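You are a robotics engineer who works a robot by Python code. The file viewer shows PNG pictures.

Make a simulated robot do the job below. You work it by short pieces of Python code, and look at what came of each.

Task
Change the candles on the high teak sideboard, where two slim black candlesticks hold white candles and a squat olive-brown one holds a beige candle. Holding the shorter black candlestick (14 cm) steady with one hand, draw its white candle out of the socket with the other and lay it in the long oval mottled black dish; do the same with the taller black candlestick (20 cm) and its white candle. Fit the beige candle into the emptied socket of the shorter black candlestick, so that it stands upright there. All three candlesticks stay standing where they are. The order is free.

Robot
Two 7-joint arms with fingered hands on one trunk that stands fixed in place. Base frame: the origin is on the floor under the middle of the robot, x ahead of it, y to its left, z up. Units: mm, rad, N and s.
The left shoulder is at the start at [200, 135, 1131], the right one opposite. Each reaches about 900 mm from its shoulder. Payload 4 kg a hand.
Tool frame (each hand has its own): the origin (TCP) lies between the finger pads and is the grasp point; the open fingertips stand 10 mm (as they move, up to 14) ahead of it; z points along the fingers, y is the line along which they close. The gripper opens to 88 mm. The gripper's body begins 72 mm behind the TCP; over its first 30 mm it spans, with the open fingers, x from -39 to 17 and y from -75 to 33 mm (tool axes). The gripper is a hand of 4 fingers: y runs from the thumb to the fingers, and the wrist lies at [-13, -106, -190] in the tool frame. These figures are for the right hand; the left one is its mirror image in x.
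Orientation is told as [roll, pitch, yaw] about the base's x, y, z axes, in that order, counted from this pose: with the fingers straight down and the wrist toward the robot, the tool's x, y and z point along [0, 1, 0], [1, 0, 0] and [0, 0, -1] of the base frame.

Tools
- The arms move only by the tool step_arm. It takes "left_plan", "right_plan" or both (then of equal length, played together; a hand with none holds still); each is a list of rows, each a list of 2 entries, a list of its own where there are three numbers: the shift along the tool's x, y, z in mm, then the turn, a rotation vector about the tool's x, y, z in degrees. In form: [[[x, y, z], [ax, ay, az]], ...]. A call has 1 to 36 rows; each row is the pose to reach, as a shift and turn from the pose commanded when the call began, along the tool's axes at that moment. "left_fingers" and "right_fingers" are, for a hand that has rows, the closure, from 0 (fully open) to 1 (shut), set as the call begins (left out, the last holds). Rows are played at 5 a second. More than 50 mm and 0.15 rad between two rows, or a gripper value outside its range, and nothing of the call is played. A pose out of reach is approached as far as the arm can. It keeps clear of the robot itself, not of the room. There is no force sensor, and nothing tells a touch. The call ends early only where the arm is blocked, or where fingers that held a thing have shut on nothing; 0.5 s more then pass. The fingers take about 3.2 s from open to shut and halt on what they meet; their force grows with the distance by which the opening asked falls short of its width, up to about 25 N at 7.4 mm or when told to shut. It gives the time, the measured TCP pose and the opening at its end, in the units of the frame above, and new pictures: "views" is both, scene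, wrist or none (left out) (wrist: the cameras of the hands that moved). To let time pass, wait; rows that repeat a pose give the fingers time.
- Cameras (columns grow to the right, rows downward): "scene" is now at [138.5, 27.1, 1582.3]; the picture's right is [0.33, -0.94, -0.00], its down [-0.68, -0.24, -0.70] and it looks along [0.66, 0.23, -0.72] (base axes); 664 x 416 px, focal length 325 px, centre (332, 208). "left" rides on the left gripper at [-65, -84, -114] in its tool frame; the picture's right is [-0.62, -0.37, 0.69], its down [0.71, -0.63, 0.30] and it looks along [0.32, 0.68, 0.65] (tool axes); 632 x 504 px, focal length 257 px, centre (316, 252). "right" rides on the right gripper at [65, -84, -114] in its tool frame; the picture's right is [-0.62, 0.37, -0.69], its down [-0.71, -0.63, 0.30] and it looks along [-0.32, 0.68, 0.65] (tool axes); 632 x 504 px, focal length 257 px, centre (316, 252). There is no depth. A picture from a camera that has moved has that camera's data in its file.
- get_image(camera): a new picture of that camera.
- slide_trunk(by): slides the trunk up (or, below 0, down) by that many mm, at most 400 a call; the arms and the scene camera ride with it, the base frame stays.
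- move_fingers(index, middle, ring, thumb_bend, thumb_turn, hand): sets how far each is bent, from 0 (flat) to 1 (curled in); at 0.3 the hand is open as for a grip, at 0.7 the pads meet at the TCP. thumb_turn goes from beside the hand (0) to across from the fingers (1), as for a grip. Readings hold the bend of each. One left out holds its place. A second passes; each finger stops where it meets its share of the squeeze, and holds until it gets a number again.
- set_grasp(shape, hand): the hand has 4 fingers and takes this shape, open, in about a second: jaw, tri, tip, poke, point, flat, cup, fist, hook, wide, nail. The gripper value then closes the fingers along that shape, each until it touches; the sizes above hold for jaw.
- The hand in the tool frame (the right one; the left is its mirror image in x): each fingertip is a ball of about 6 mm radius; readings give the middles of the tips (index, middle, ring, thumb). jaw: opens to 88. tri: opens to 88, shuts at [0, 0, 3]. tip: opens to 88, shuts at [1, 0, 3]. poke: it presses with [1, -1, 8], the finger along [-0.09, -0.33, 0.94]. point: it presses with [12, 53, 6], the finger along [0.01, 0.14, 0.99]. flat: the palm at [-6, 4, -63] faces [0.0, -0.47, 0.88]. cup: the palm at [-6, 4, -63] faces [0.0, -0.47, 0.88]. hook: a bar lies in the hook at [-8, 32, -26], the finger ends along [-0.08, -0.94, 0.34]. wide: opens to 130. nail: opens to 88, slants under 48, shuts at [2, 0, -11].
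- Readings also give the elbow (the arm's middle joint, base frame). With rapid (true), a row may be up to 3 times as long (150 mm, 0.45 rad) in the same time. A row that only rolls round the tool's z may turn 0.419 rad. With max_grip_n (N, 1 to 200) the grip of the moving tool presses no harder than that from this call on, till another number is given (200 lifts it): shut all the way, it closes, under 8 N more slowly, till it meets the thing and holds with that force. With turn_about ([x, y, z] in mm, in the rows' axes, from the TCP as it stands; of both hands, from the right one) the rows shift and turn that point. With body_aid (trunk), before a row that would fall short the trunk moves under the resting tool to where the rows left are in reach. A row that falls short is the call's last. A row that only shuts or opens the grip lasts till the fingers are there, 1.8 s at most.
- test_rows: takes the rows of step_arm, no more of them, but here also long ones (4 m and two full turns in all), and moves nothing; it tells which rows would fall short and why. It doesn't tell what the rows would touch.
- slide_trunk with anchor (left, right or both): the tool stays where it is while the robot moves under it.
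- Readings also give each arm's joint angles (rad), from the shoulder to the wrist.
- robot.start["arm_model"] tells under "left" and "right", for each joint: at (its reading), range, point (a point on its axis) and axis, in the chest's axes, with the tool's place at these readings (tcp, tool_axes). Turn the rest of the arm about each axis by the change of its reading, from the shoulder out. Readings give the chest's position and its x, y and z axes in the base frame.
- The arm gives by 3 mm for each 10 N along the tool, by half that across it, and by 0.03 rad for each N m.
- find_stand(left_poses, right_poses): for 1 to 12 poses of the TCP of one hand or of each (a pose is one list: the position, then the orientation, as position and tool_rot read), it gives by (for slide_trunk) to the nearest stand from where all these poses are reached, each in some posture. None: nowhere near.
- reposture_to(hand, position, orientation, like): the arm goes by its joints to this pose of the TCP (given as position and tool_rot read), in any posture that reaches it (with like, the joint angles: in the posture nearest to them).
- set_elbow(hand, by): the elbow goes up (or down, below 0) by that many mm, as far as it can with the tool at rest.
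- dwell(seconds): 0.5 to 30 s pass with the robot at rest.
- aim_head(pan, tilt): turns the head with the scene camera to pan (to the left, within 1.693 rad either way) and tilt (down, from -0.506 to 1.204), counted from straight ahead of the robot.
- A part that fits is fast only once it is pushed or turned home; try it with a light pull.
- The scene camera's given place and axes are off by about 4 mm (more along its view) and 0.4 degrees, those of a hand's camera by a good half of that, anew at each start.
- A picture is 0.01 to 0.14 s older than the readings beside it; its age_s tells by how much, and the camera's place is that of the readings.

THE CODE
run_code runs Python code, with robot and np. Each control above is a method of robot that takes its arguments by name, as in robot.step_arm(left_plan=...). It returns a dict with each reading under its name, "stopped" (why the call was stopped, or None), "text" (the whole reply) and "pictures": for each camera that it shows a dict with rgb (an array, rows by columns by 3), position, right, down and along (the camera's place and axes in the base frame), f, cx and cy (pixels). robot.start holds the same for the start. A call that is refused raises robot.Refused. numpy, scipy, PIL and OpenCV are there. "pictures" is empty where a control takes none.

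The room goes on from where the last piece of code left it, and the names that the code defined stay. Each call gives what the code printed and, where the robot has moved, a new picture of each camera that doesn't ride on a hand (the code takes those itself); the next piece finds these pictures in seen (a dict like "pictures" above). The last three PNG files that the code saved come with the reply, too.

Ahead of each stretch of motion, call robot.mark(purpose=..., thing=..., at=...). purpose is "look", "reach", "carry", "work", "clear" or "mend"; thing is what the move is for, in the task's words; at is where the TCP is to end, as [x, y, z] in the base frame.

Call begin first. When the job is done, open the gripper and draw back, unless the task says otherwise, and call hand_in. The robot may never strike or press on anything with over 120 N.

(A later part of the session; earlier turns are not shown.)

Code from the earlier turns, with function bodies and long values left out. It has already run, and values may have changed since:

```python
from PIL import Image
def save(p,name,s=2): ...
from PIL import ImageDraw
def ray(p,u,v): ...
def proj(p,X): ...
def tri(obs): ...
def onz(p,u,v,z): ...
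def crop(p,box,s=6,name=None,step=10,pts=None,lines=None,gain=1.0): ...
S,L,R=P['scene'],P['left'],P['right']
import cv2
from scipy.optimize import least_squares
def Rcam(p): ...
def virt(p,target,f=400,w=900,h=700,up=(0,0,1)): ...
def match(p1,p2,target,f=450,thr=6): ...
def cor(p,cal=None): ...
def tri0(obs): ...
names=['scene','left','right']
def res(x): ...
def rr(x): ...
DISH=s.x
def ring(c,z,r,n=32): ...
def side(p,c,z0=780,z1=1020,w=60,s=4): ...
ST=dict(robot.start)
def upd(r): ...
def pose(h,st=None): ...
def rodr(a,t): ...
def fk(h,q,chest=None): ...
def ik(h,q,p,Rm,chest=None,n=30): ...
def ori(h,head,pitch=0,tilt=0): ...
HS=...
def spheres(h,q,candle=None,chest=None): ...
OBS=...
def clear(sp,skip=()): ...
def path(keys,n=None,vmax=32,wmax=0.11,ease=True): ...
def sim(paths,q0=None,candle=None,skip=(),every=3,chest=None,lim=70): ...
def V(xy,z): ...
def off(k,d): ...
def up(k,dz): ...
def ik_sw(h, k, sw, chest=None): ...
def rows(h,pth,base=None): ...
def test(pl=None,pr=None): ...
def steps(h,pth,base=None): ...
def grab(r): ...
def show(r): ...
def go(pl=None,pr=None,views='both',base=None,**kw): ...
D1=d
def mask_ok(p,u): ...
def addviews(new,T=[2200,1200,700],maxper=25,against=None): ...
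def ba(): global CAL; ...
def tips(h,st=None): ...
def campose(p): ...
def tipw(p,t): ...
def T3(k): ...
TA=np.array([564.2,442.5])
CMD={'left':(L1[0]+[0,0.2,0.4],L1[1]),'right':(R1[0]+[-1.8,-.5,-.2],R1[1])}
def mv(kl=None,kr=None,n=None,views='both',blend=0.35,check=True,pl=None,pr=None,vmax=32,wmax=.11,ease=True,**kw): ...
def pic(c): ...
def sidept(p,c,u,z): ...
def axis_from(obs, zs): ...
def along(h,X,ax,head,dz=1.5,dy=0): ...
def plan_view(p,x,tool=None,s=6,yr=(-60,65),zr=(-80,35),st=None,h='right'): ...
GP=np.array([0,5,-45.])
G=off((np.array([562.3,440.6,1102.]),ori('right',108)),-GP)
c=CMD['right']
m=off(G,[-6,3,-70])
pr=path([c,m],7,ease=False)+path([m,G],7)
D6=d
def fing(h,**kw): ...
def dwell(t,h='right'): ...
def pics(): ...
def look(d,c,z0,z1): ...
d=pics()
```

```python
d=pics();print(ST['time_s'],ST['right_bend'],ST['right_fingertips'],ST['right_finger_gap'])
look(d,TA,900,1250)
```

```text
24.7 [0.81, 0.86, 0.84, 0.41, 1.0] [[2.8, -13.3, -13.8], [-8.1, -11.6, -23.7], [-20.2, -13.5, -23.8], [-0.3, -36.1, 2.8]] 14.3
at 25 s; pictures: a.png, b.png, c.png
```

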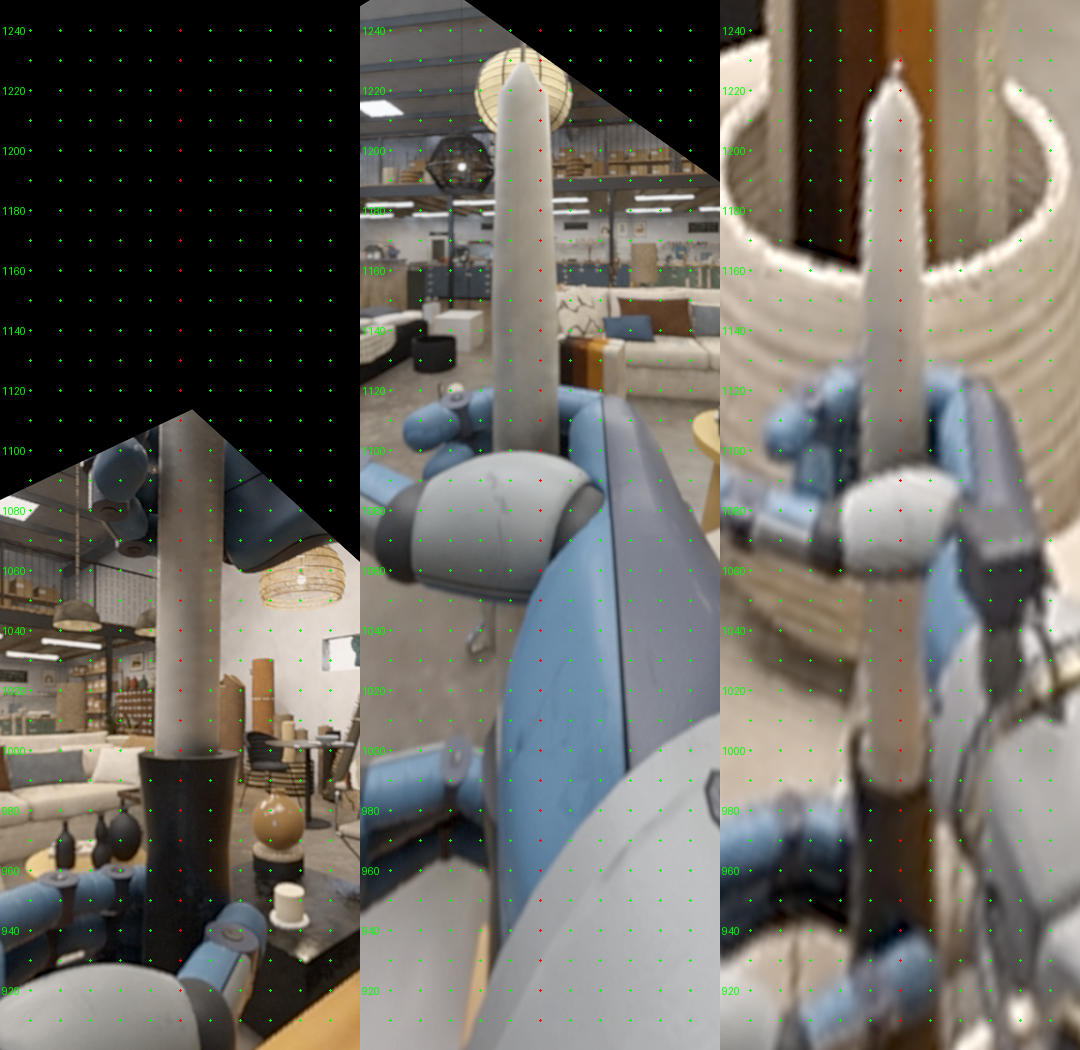

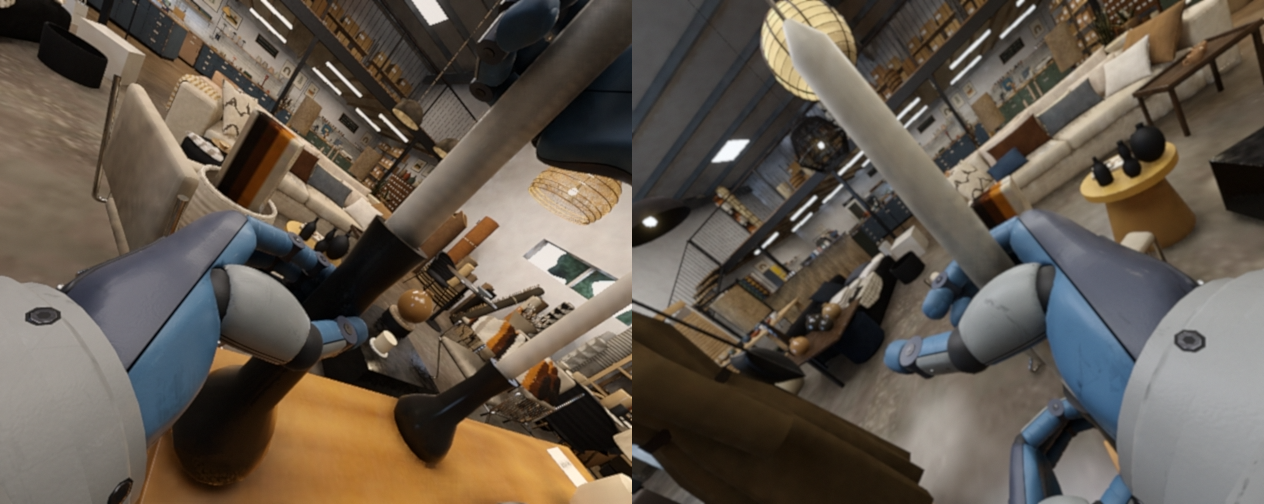

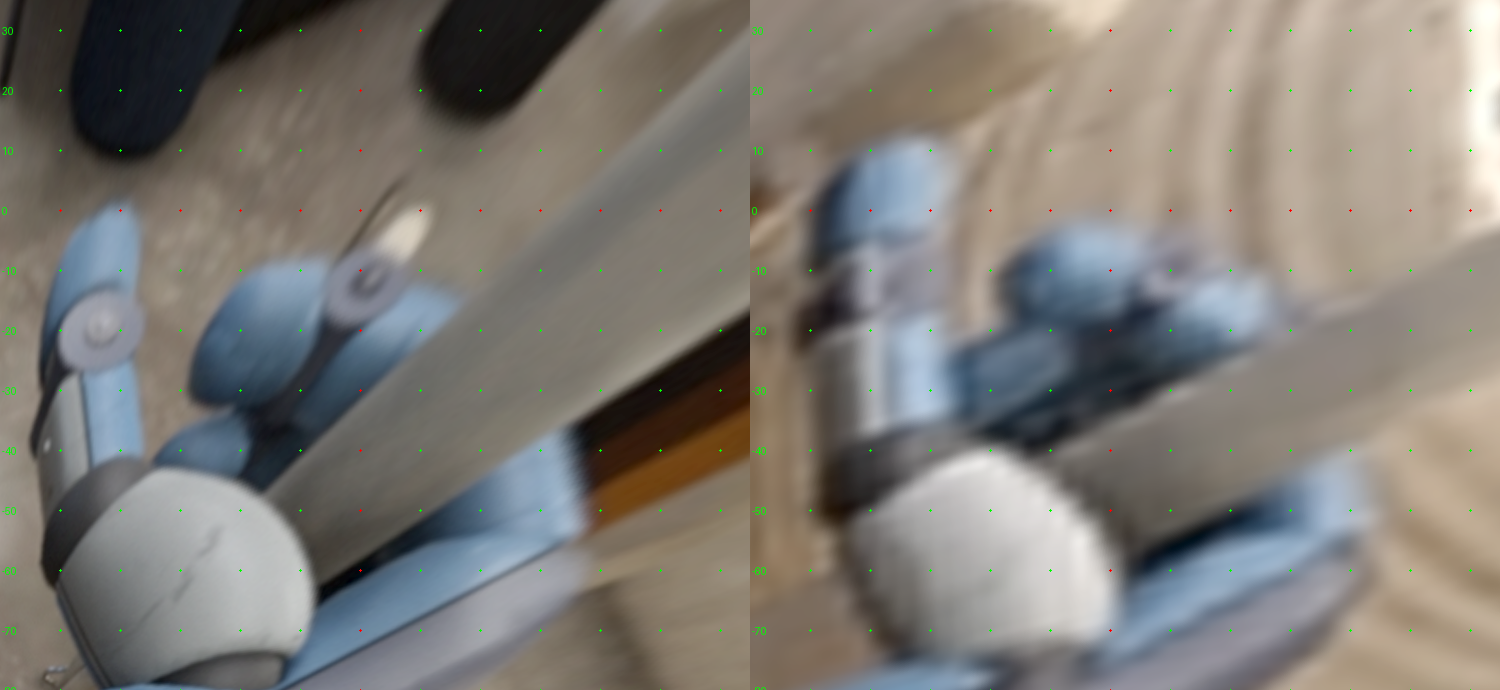

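```python
dwell(1.2)
d=pics();look(d,TA,900,1250)
```

```text
25.9 [0.83, 0.91, 0.91, 0.39, 1.0] 15.4 [[2.2, -13.6, -18.6], [-8.1, -16.0, -33.3], [-19.6, -19.4, -37.3], [-0.3, -36.1, 2.8]] [543.6, 481.5, 1103.0]
at 26 s; pictures: scene, a.png, b.png, c.png
```

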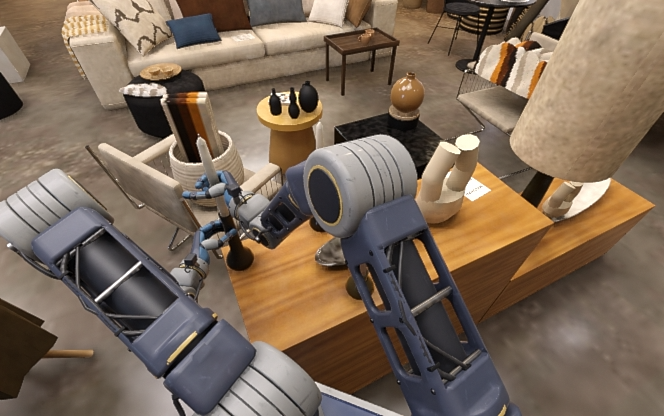

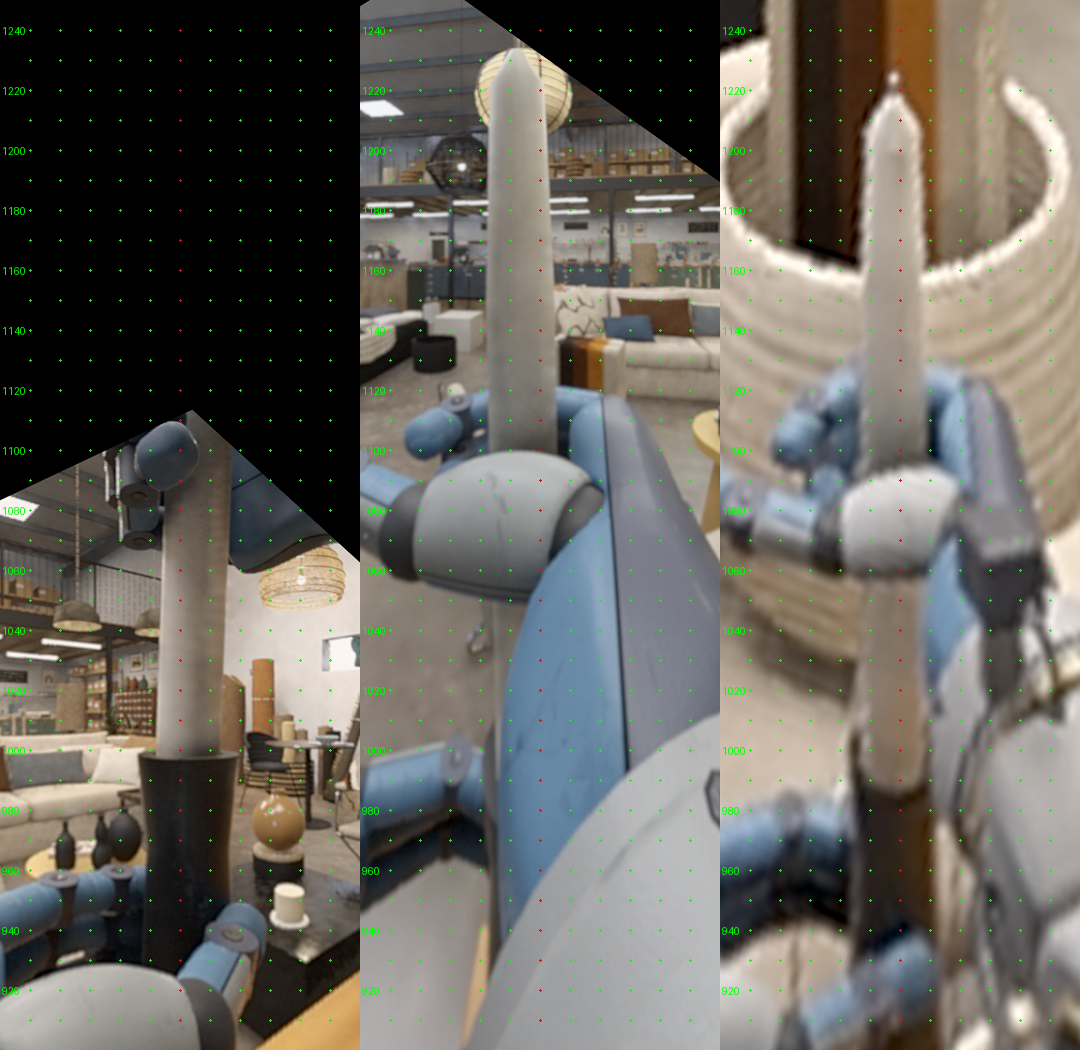

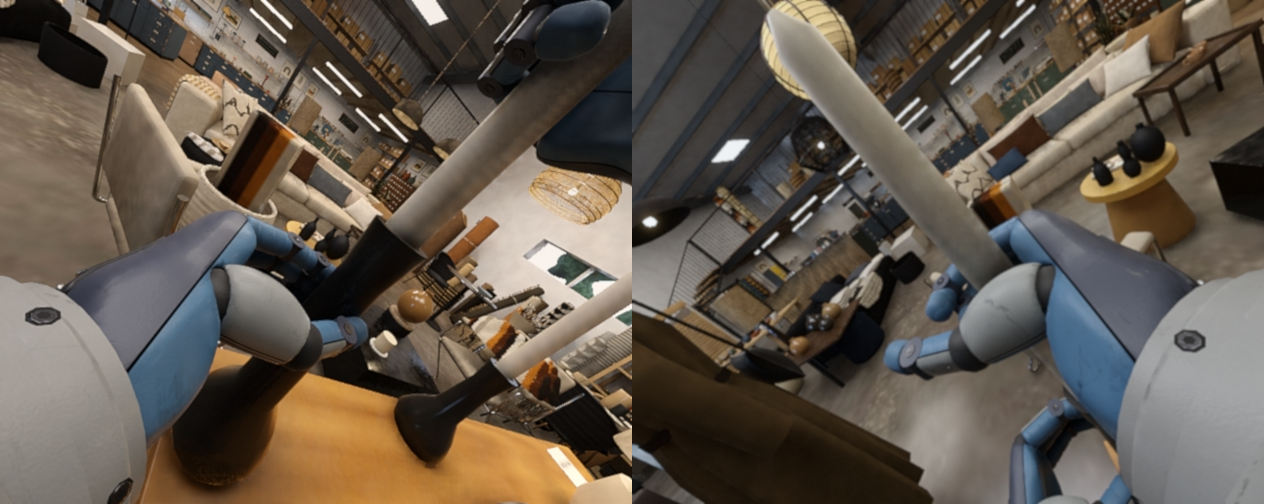

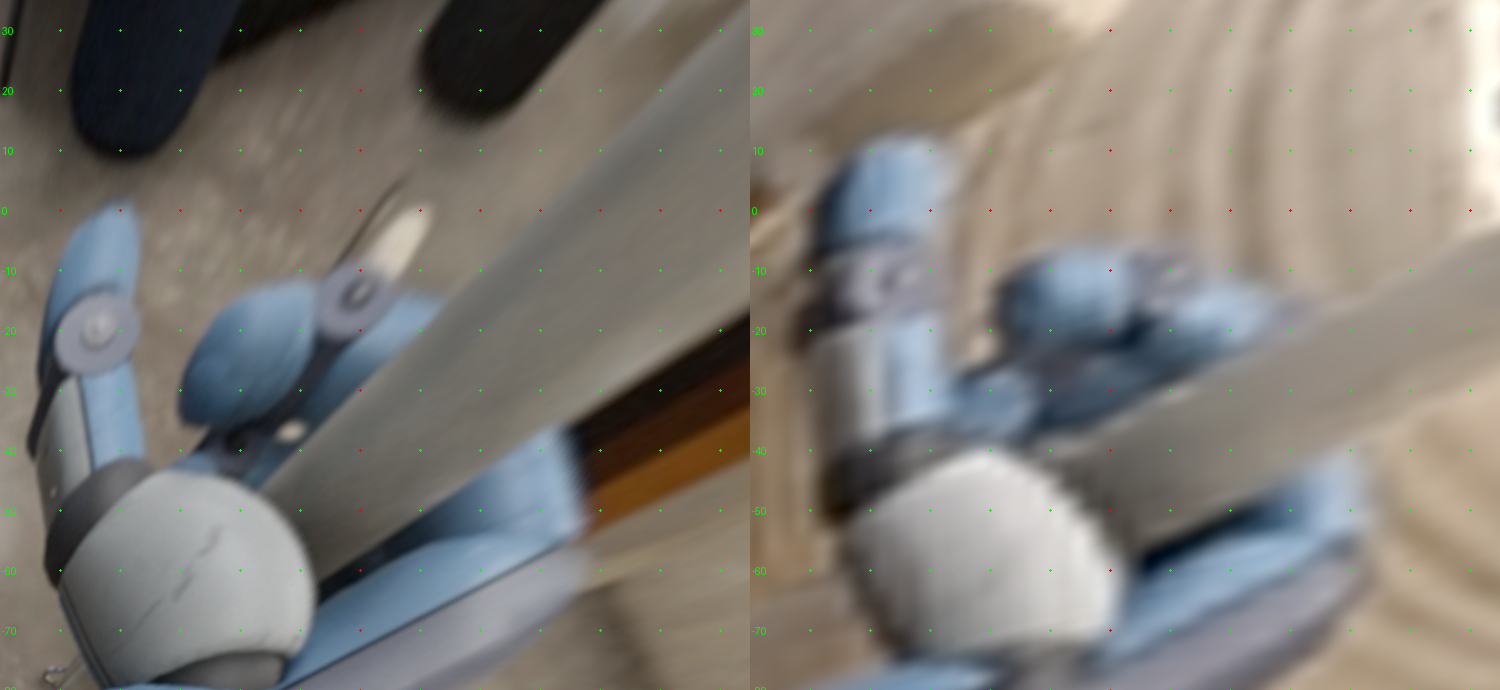

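```python
D7=d
c=CMD['right']
robot.mark(purpose='work',thing='white candle of the taller black candlestick (draw it out)',at=up(c,55)[0].tolist())
d=mv(pr=[up(c,z) for z in (0,0,0,0.1,0.3,1,3,6,10)],max_grip_n=20,blend=0);d['left']=pic('left')
print(ST['right_bend']);look(d,TA,900,1250)
```

```text
left [563.2, 442.6, 946.1] [-1.533, -0.001, 1.05] gap 18.9 q [1.318, 1.11, 0.192, 2.147, 2.058, 1.44, -1.772] el [291.4, 460.2, 1257.6] tips [[-4.9, 14.3, 3.4], [9.1, 14.6, 3.1], [22.8, 16.7, -0.8], [-0.6, -20.3, 2.2]]
right [542.8, 483.0, 1113.3] [1.574, -0.005, 0.319] gap 34.5 q [-0.794, 0.85, 0.19, 1.709, 2.752, 0.976, -1.496] el [401.4, 81.4, 1339.7] tips [[3.6, -12.4, -40.9], [-8.4, -7.4, -46.4], [-19.3, -10.0, -51.3], [-0.3, -36.1, 2.8]]
t 28.2 stopped None chest [202.0, 0.5, 1130.5]
right miss [-0.5  1.1  1. ] [ 0.18 -0.17  0.19]
["right joints allow a turn about the tool's z of: [2.967, -2.618]"]
right fused miss [-0.7  1.2  0. ]
[0.94, 0.98, 0.98, 0.39, 1.0]
at 28 s; pictures: scene, a.png, b.png, c.png
```

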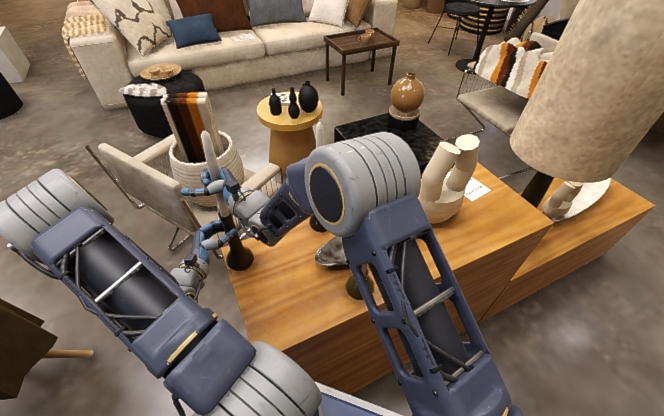

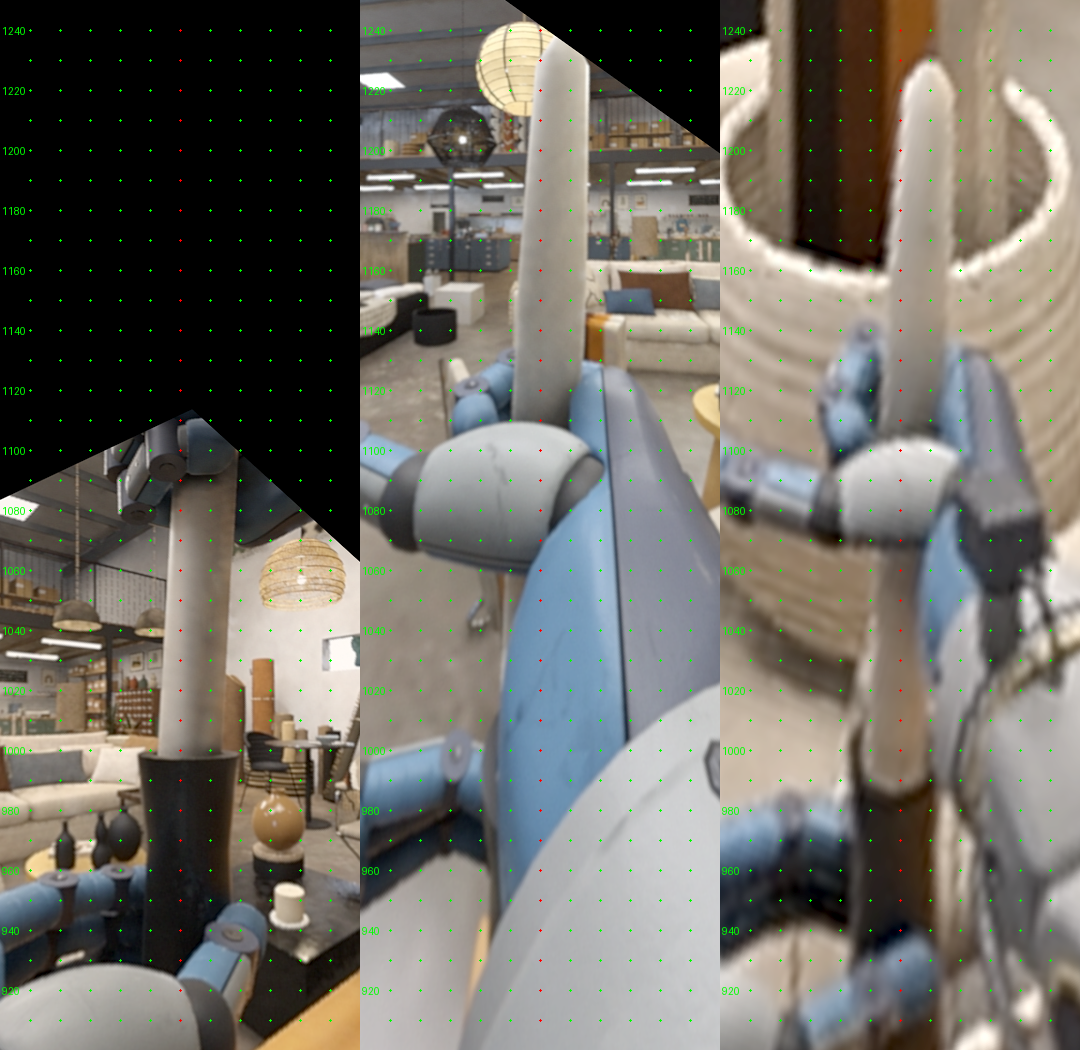

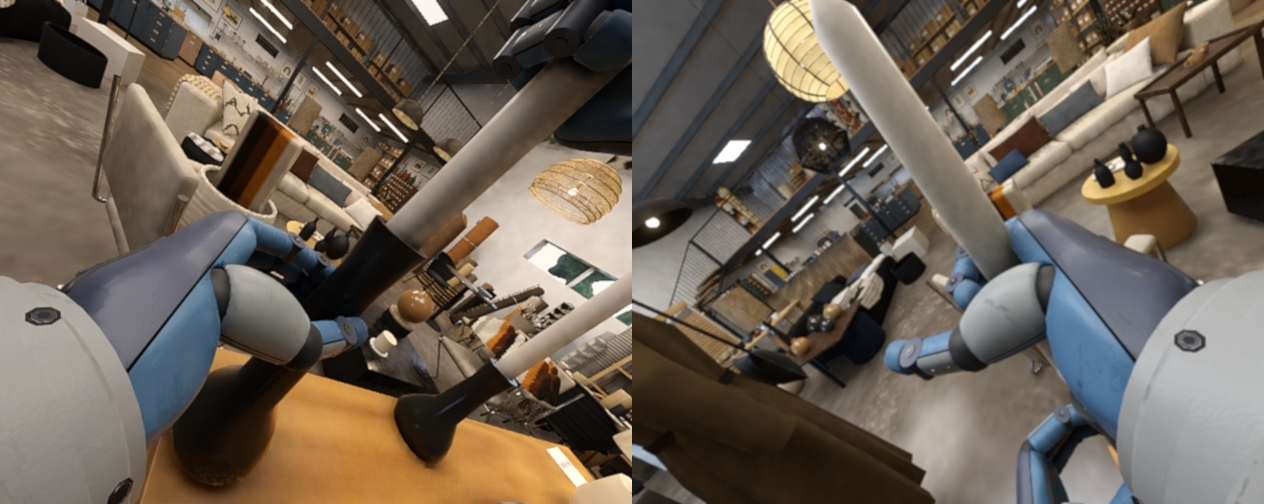

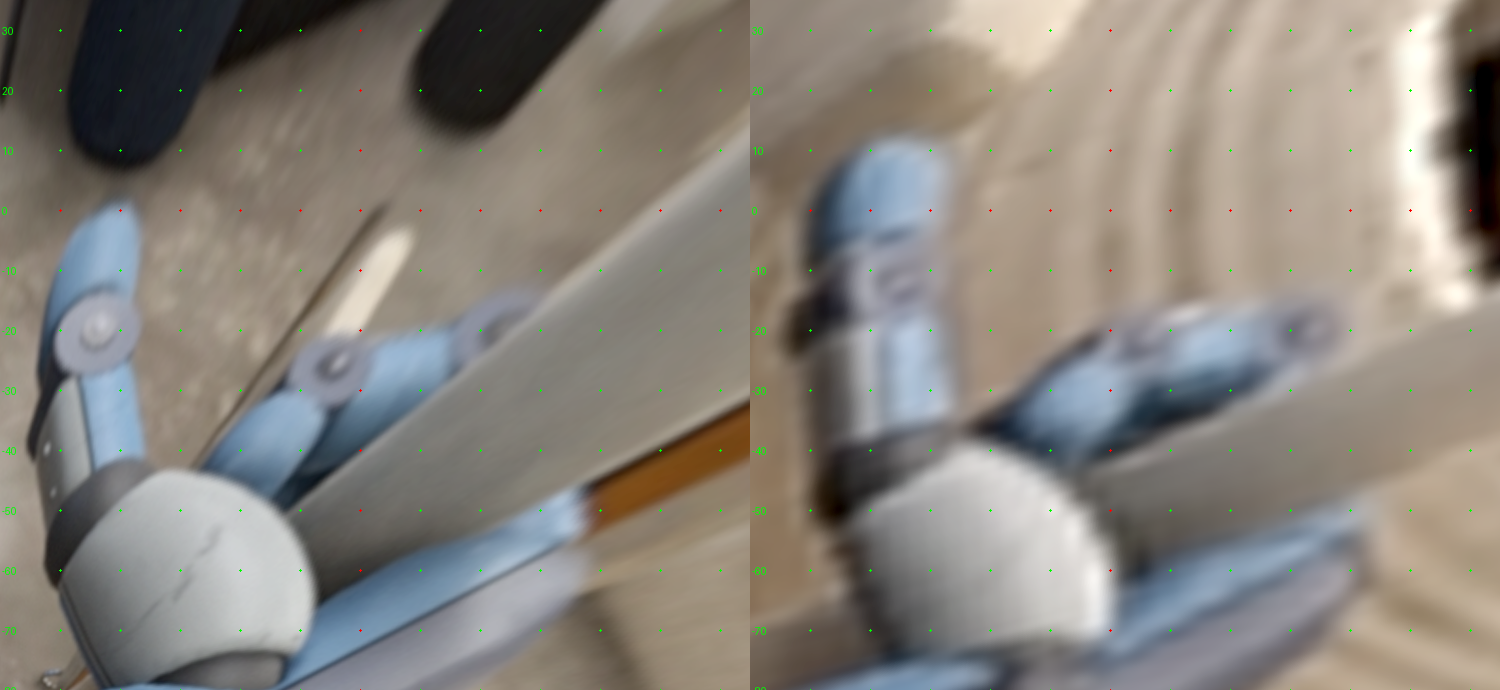

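```python
D8=d
l,r,s=cor(d['left']),cor(d['right']),cor(d['scene'])
ob=[(l,TA,(3,1000),(7.5,1080)),(r,TA,(2.8,1130),(6.8,1220)),(s,TA,(-1.7,1010),(8.3,1210))]
pt,Rm=campose(d['right'])
A=axis_from(ob,[985,998,1104,1230])
for X in A: print(X.round(1),(Rm.T@(X-pt)).round(1))
def on_axis(p,X,A0,A1):
    o=p['position'];e=X-o;t=np.linalg.lstsq(np.stack([A1-A0,-e],1),o-A0,rcond=None)[0];return A0+t[0]*(A1-A0)
print('tip',on_axis(s,sidept(s,TA,10,1230),A[0],A[-1]))
s6=cor(D6['scene']);A6=axis_from([(cor(D6['left']),TA,(1.7,1000),(1.7,1080)),(cor(D6['right']),TA,(-3.7,1110),(-3.7,1210)),(s6,TA,(-2.7,1010),(-1.7,1210))],[985,1230]);print(np.round(A6,1),'tip before',on_axis(s6,sidept(s6,TA,-1.7,1228.5),*A6))
crop(virt(l,[564,435,1080],1100,900,900),(0,0,900,900),1,'a.png',pts=tips('right'),lines=[A],step=2000,gain=2)
```

```text
[557.2 439.8 985. ] [-126.2   -0.   -46.2]
[557.3 439.1 998. ] [-113.2   -0.   -46.9]
[ 558.7  433.2 1104. ] [ -7.1  -0.2 -52.5]
[ 560.3  426.3 1230. ] [118.9  -0.3 -59.2]
tip [ 560.44352897  425.77834315 1238.52940073]
[[ 558.   440.2  985. ]
 [ 558.6  440.1 1230. ]] tip before [ 558.64075626  440.08823453 1231.87357037]
at 28 s; pictures: a.png
```

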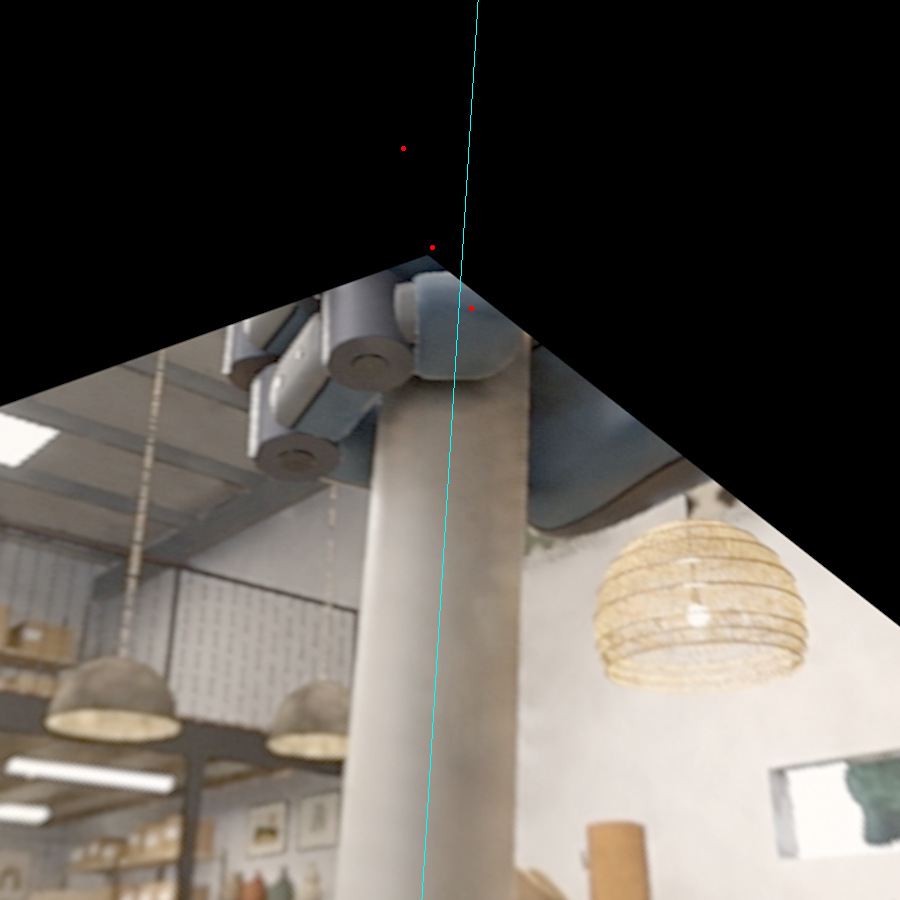

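```python
c=CMD['right']
d=mv(pr=[up(c,z) for z in (3,8,15,24,33,38)],blend=0.3);d['left']=pic('left')
print(ST['right_bend']);look(d,TA,940,1290)
```

```text
left [563.3, 442.6, 946.1] [-1.533, -0.001, 1.05] gap 18.9 q [1.318, 1.11, 0.192, 2.147, 2.059, 1.44, -1.772] el [291.4, 460.2, 1257.6] tips [[-4.9, 14.3, 3.4], [9.1, 14.6, 3.1], [22.8, 16.7, -0.8], [-0.6, -20.3, 2.2]]
right [543.6, 481.7, 1151.1] [1.574, -0.003, 0.319] gap 43.9 q [-0.789, 0.768, 0.197, 1.716, 2.745, 0.906, -1.461] el [389.8, 70.1, 1364.7] tips [[4.2, -6.4, -47.1], [-6.5, -7.6, -47.8], [-19.3, -10.0, -51.3], [-0.3, -36.1, 2.8]]
t 29.9 stopped None chest [202.0, 0.5, 1130.5]
right miss [ 0.3 -0.2  0.8] [ 0.15 -0.06  0.19]
["right joints allow a turn about the tool's z of: [2.967, -2.793]"]
right fused miss [0.  0.3 0.9]
[0.99, 1.0, 0.98, 0.35, 1.0]
at 30 s; pictures: scene, a.png, b.png, c.png
```

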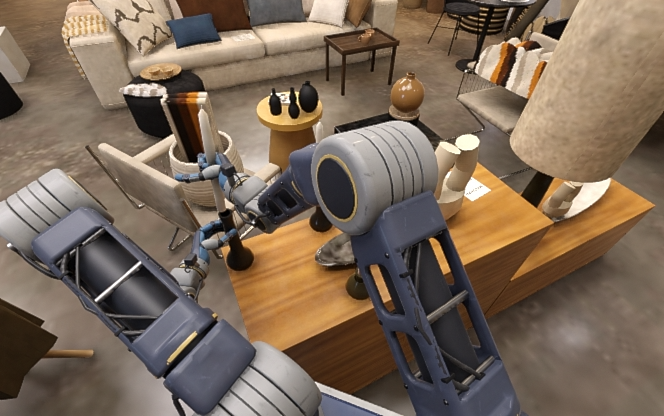

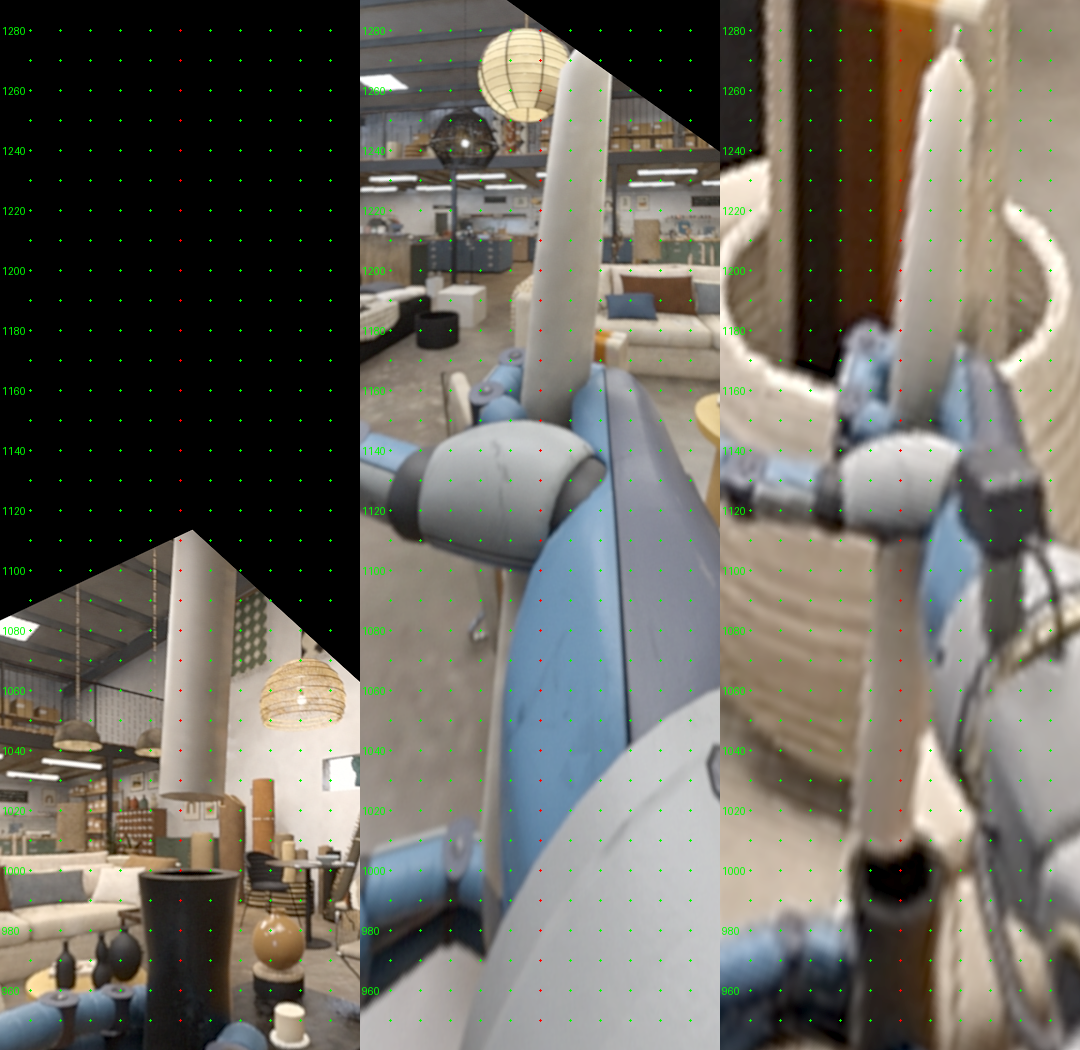

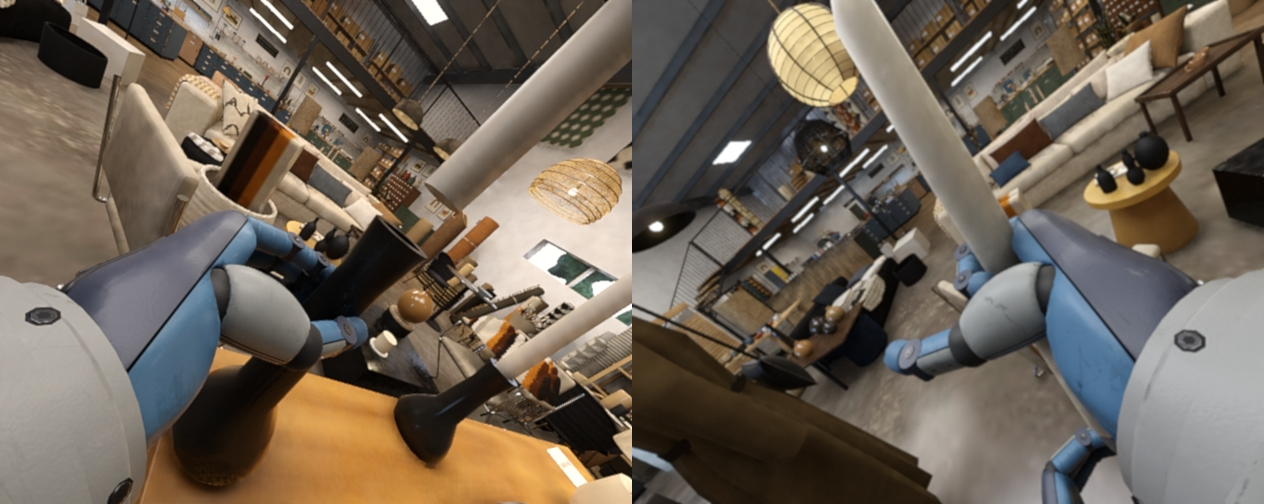

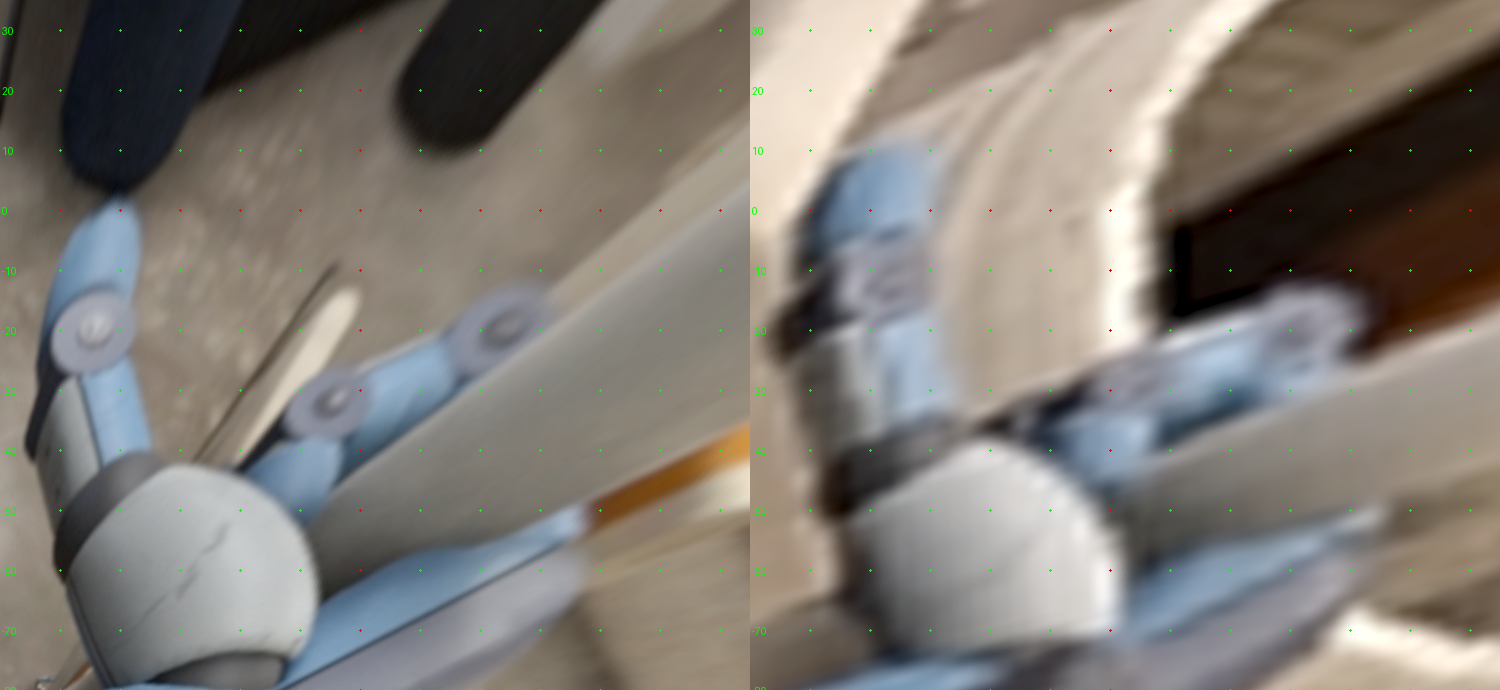

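```python
D9=d
l,r,s=cor(d['left']),cor(d['right']),cor(d['scene'])
ob=[(l,TA,(4.3,1026),(8,1100)),(r,TA,(6.3,1170),(15,1260)),(s,TA,(-5,1020),(15,1255))]
pt,Rm=campose(d['right'])
A=axis_from(ob,[1024.5,1142,1272])
for X in A: print(X.round(1),(Rm.T@(X-pt)).round(1))
CC={'S':cor(S),'L':cor(L),'R':cor(R)}
s_=least_squares(rr,DISH);DISH=s_.x;print(DISH.round(2),np.std(s_.fun))
DC=DISH[:2];DA=np.array([np.cos(DISH[5]),np.sin(DISH[5])]);DN=np.array([DA[1],-DA[0]])
def dishview(p,z,s=3,ar=200,nr=80):
    Aa,N=np.meshgrid(np.arange(ar,-ar,-1/s),np.arange(nr,-nr,-1/s))
    X=np.concatenate([DC+Aa[...,None]*DA+N[...,None]*DN,0*Aa[...,None]+z],-1);uv=proj(cor(p),X).astype(np.float32)-.5
    a=cv2.remap(p['rgb'],uv[...,0],uv[...,1],cv2.INTER_CUBIC);a=(255*(a/255.)**.8).astype(np.uint8)
    im=Image.fromarray(a);dr=ImageDraw.Draw(im)
    for aa in range(-ar+20,ar,20):
        dr.text(((ar-aa)*s-8,2),str(aa),fill=(0,255,0))
        for n in range(-nr+20,nr,20): dr.ellipse([(ar-aa)*s-1,(nr-n)*s-1,(ar-aa)*s+1,(nr-n)*s+1],fill=(255,0,0) if aa==0 or n==0 else (0,255,0))
    return np.array(im)
Image.fromarray(np.vstack([dishview(p,804) for p in (S,L,R)])).save('a.png')
Image.fromarray(np.hstack([crop(cor(D1['left']),(490,430,632,504),5,gain=1.4,step=20),crop(cor(D1['right']),(425,415,505,489),5,gain=1.4,step=20)])).save('b.png')
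for t in (10,18,26):
  Rd=(V(DC-12*DA+16*DN,819),ori('right',135.5,83,t))
  for sw in (0,20,40):
    a,w,el=ik_sw('right',Rd,sw);sp=spheres('right',np.r_[a,w[0]])
    print(t,sw,a.round(2),[x.round(2) for x in w],el.round(),[clear([s for s in sp if s[2]==k])['beige'] for k in('cam','fore')],clear(sp)['vase'],Rd[1][:,1].round(2))
```

```text
[ 549.7  436.9 1024.5] [-126.5   -8.1  -46.1]
[ 559.9  432.  1142. ] [ -9.    0.3 -53.5]
[ 571.3  426.6 1272. ] [121.1   9.5 -61.7]
[741.91 105.58 829.41 179.32  61.73   2.37] 1.897775980791832
10 0 [-0.3   1.12  0.    1.37] [array([ 0.88,  0.41, -1.25]), array([-2.26, -0.41,  1.9 ])] [ 527.  -34. 1255.] [(53, 'cam'), (49, 'fore')] (89, 'cam') [ 0.68  0.72 -0.17]
10 20 [-0.07  1.16  0.38  1.37] [array([ 0.06,  0.3 , -0.65]), array([-3.08, -0.3 ,  2.49])] [ 543.  -96. 1244.] [(53, 'cam'), (73, 'fore')] (89, 'cam') [ 0.68  0.72 -0.17]
10 40 [0.12 1.27 0.72 1.37] [array([-0.81,  0.39, -0.  ]), array([ 2.33, -0.39,  3.14])] [ 554. -151. 1212.] [(53, 'cam'), (88, 'fore')] (89, 'cam') [ 0.68  0.72 -0.17]
18 0 [-0.32  1.16  0.    1.24] [array([ 0.5 ,  0.55, -0.86]), array([-2.64, -0.55,  2.29])] [ 529.  -26. 1240.] [(68, 'cam'), (41, 'fore')] (78, 'cam') [ 0.64  0.7  -0.31]
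18 20 [-0.12  1.2   0.37  1.24] [array([-0.14,  0.51, -0.44]), array([ 3.  , -0.51,  2.7 ])] [ 545.  -80. 1230.] [(68, 'cam'), (67, 'fore')] (78, 'cam') [ 0.64  0.7  -0.31]
18 40 [0.05 1.3  0.72 1.24] [array([-0.73,  0.6 , -0.07]), array([ 2.42, -0.6 ,  3.07])] [ 556. -129. 1202.] [(68, 'cam'), (84, 'fore')] (78, 'cam') [ 0.64  0.7  -0.31]
26 0 [-0.34  1.23  0.    1.06] [array([ 0.28,  0.75, -0.64]), array([-2.86, -0.75,  2.5 ])] [ 533.  -16. 1217.] [(85, 'cam'), (35, 'fore')] (71, 'cam') [ 0.59  0.68 -0.44]
26 20 [-0.17  1.26  0.36  1.06] [array([-0.21,  0.74, -0.36]), array([ 2.93, -0.74,  2.78])] [ 547.  -62. 1209.] [(85, 'cam'), (56, 'fore')] (71, 'cam') [ 0.59  0.68 -0.44]
26 40 [-0.02  1.34  0.71  1.06] [array([-0.68,  0.82, -0.12]), array([ 2.46, -0.82,  3.02])] [ 558. -103. 1185.] [(85, 'cam'), (74, 'fore')] (71, 'cam') [ 0.59  0.68 -0.44]
at 30 s; pictures: a.png, b.png
```

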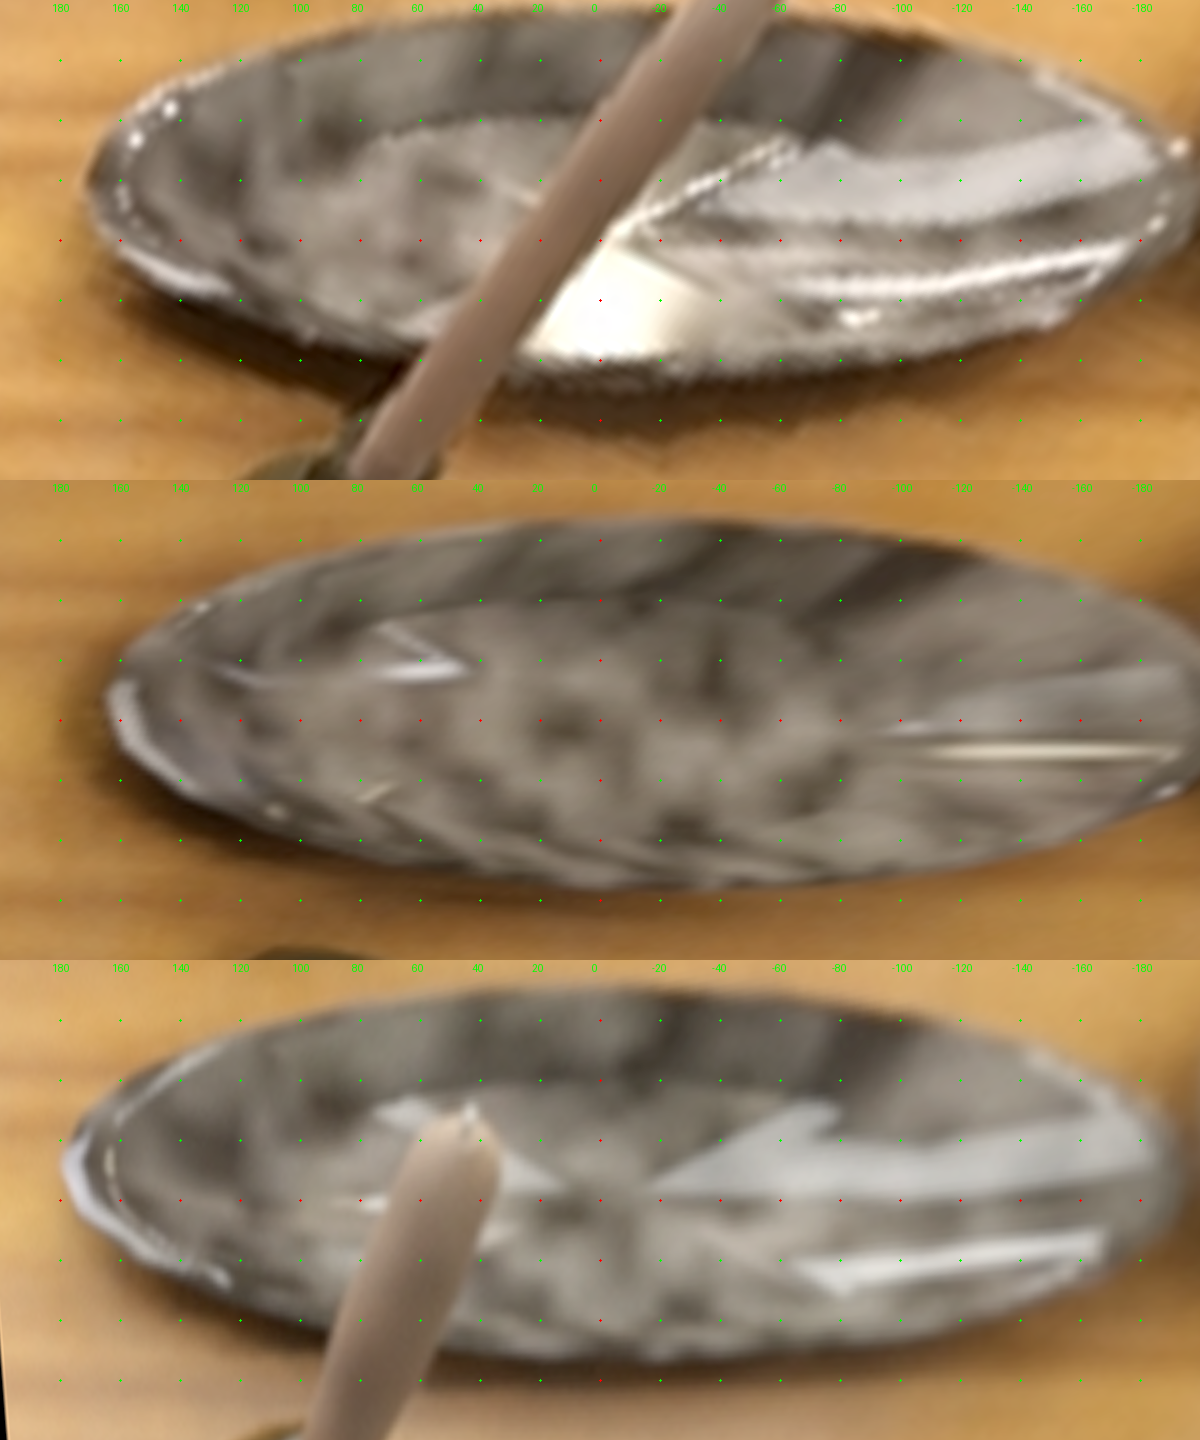

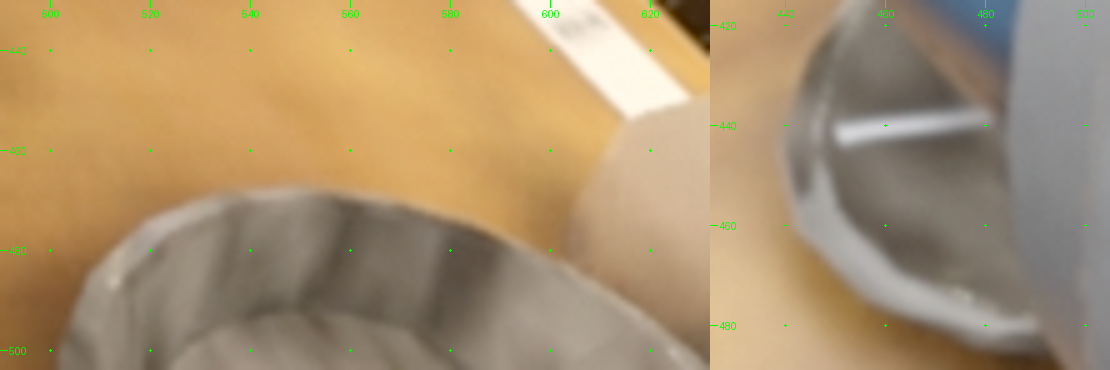

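```python
def spheres(h,q,candle=None,chest=None):
    t,Rm,pts,axs=fk(h,q,chest);sg=np.array([1 if h=='right' else -1,1,1]);o=[]
    for i,(c,r) in enumerate(HS): o.append((t+Rm@(sg*c),r,'fing' if i<8 else 'cam' if i>13 else 'wrist' if i==13 else 'hand'))
    for s in np.linspace(0,1,13):
        o.append((pts[3]+(pts[5]-pts[3])*s,68 if s==0 else 50,'fore'));o.append((pts[1]+(pts[3]-pts[1])*s,60,'upper'))
    if candle:
        for s in np.linspace(candle[0],candle[1],14): o.append((t+Rm@[s,3+.05*s,-54-.06*s],11,'candle'))
    return o
OBS.pop('tallc',None)
Rd=(V(DC-10*DA+4*DN,821),ori('right',137,85,15))
kr=[(np.array([610,335,1125.]),ori('right',120,42,3)),(V(DC+25*DA+22*DN,1015),ori('right',135,78,10)),up(Rd,110),up(Rd,30)]
pr=path([CMD['right']]+kr);print(len(pr),steps('right',pr,CMD['right']))
q=sim({'right':pr},candle=(-126,128),every=3)
print(robot.test_rows(right_plan=rows('right',pr+[Rd],CMD['right']))['text'])
```

```text
25 (np.float64(32.46724259565735), 0.10660832458192207)
0 r [ 545.  477. 1150.] q [-0.78  0.76  0.19  1.72  2.71  0.88 -1.45] el [ 391.   63. 1368.] err 0 dq 0.03
3 r [ 564.  429. 1146.] q [-0.68  0.64  0.17  1.75  2.34  0.67 -1.32] el [ 389.   24. 1397.] err 0 dq 0.15
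6 r [ 591.  371. 1134.] q [-0.56  0.58  0.17  1.72  1.77  0.53 -1.02] el [ 391.   -8. 1412.] err 0 dq 0.20
9 r [ 625.  310. 1118.] q [-0.54  0.56  0.05  1.65  1.27  0.59 -0.74] el [ 391.  -17. 1416.] err 0 dq 0.14
12 r [ 675.  238. 1088.] q [-0.51  0.62 -0.08  1.55  0.99  0.71 -0.75] el [ 411.  -20. 1403.] err 0 dq 0.07
15 r [ 723.  169. 1045.] q [-0.46  0.72 -0.15  1.45  0.84  0.76 -0.86] el [ 440.  -22. 1379.] err 0 dq 0.04
18 r [746. 119. 987.] q [-0.45  0.81 -0.21  1.42  0.74  0.72 -0.96] el [ 462.  -16. 1353.] err 0 dq 0.04
21 r [752. 101. 901.] q [-0.43  0.96 -0.18  1.41  0.75  0.6  -1.05] el [ 491.  -10. 1309.] err 0 dq 0.05
24 r [752. 101. 851.] q [-0.4   1.05 -0.13  1.39  0.78  0.52 -1.11] el [ 508.  -11. 1278.] err 0 dq 0.01
  clear {('right', 'tall'): (16, 'candle', 0), 'self': (66, 'fing', 'candle', 0), ('right', 'shortc'): (22, 'fing', 12), ('right', 'beige'): (41, 'fore', 24), ('right', 'vase'): (27, 'candle', 20), ('right', 'top'): (29, 'fing', 24)}
every row is in reach
right fingertips at the last pose, as now bent (base frame): [[757.0, 105.0, 869.0], [764.0, 96.0, 870.0], [773.0, 86.0, 872.0], [729.0, 74.0, 828.0]]
at 30 s; pictures: scene
```

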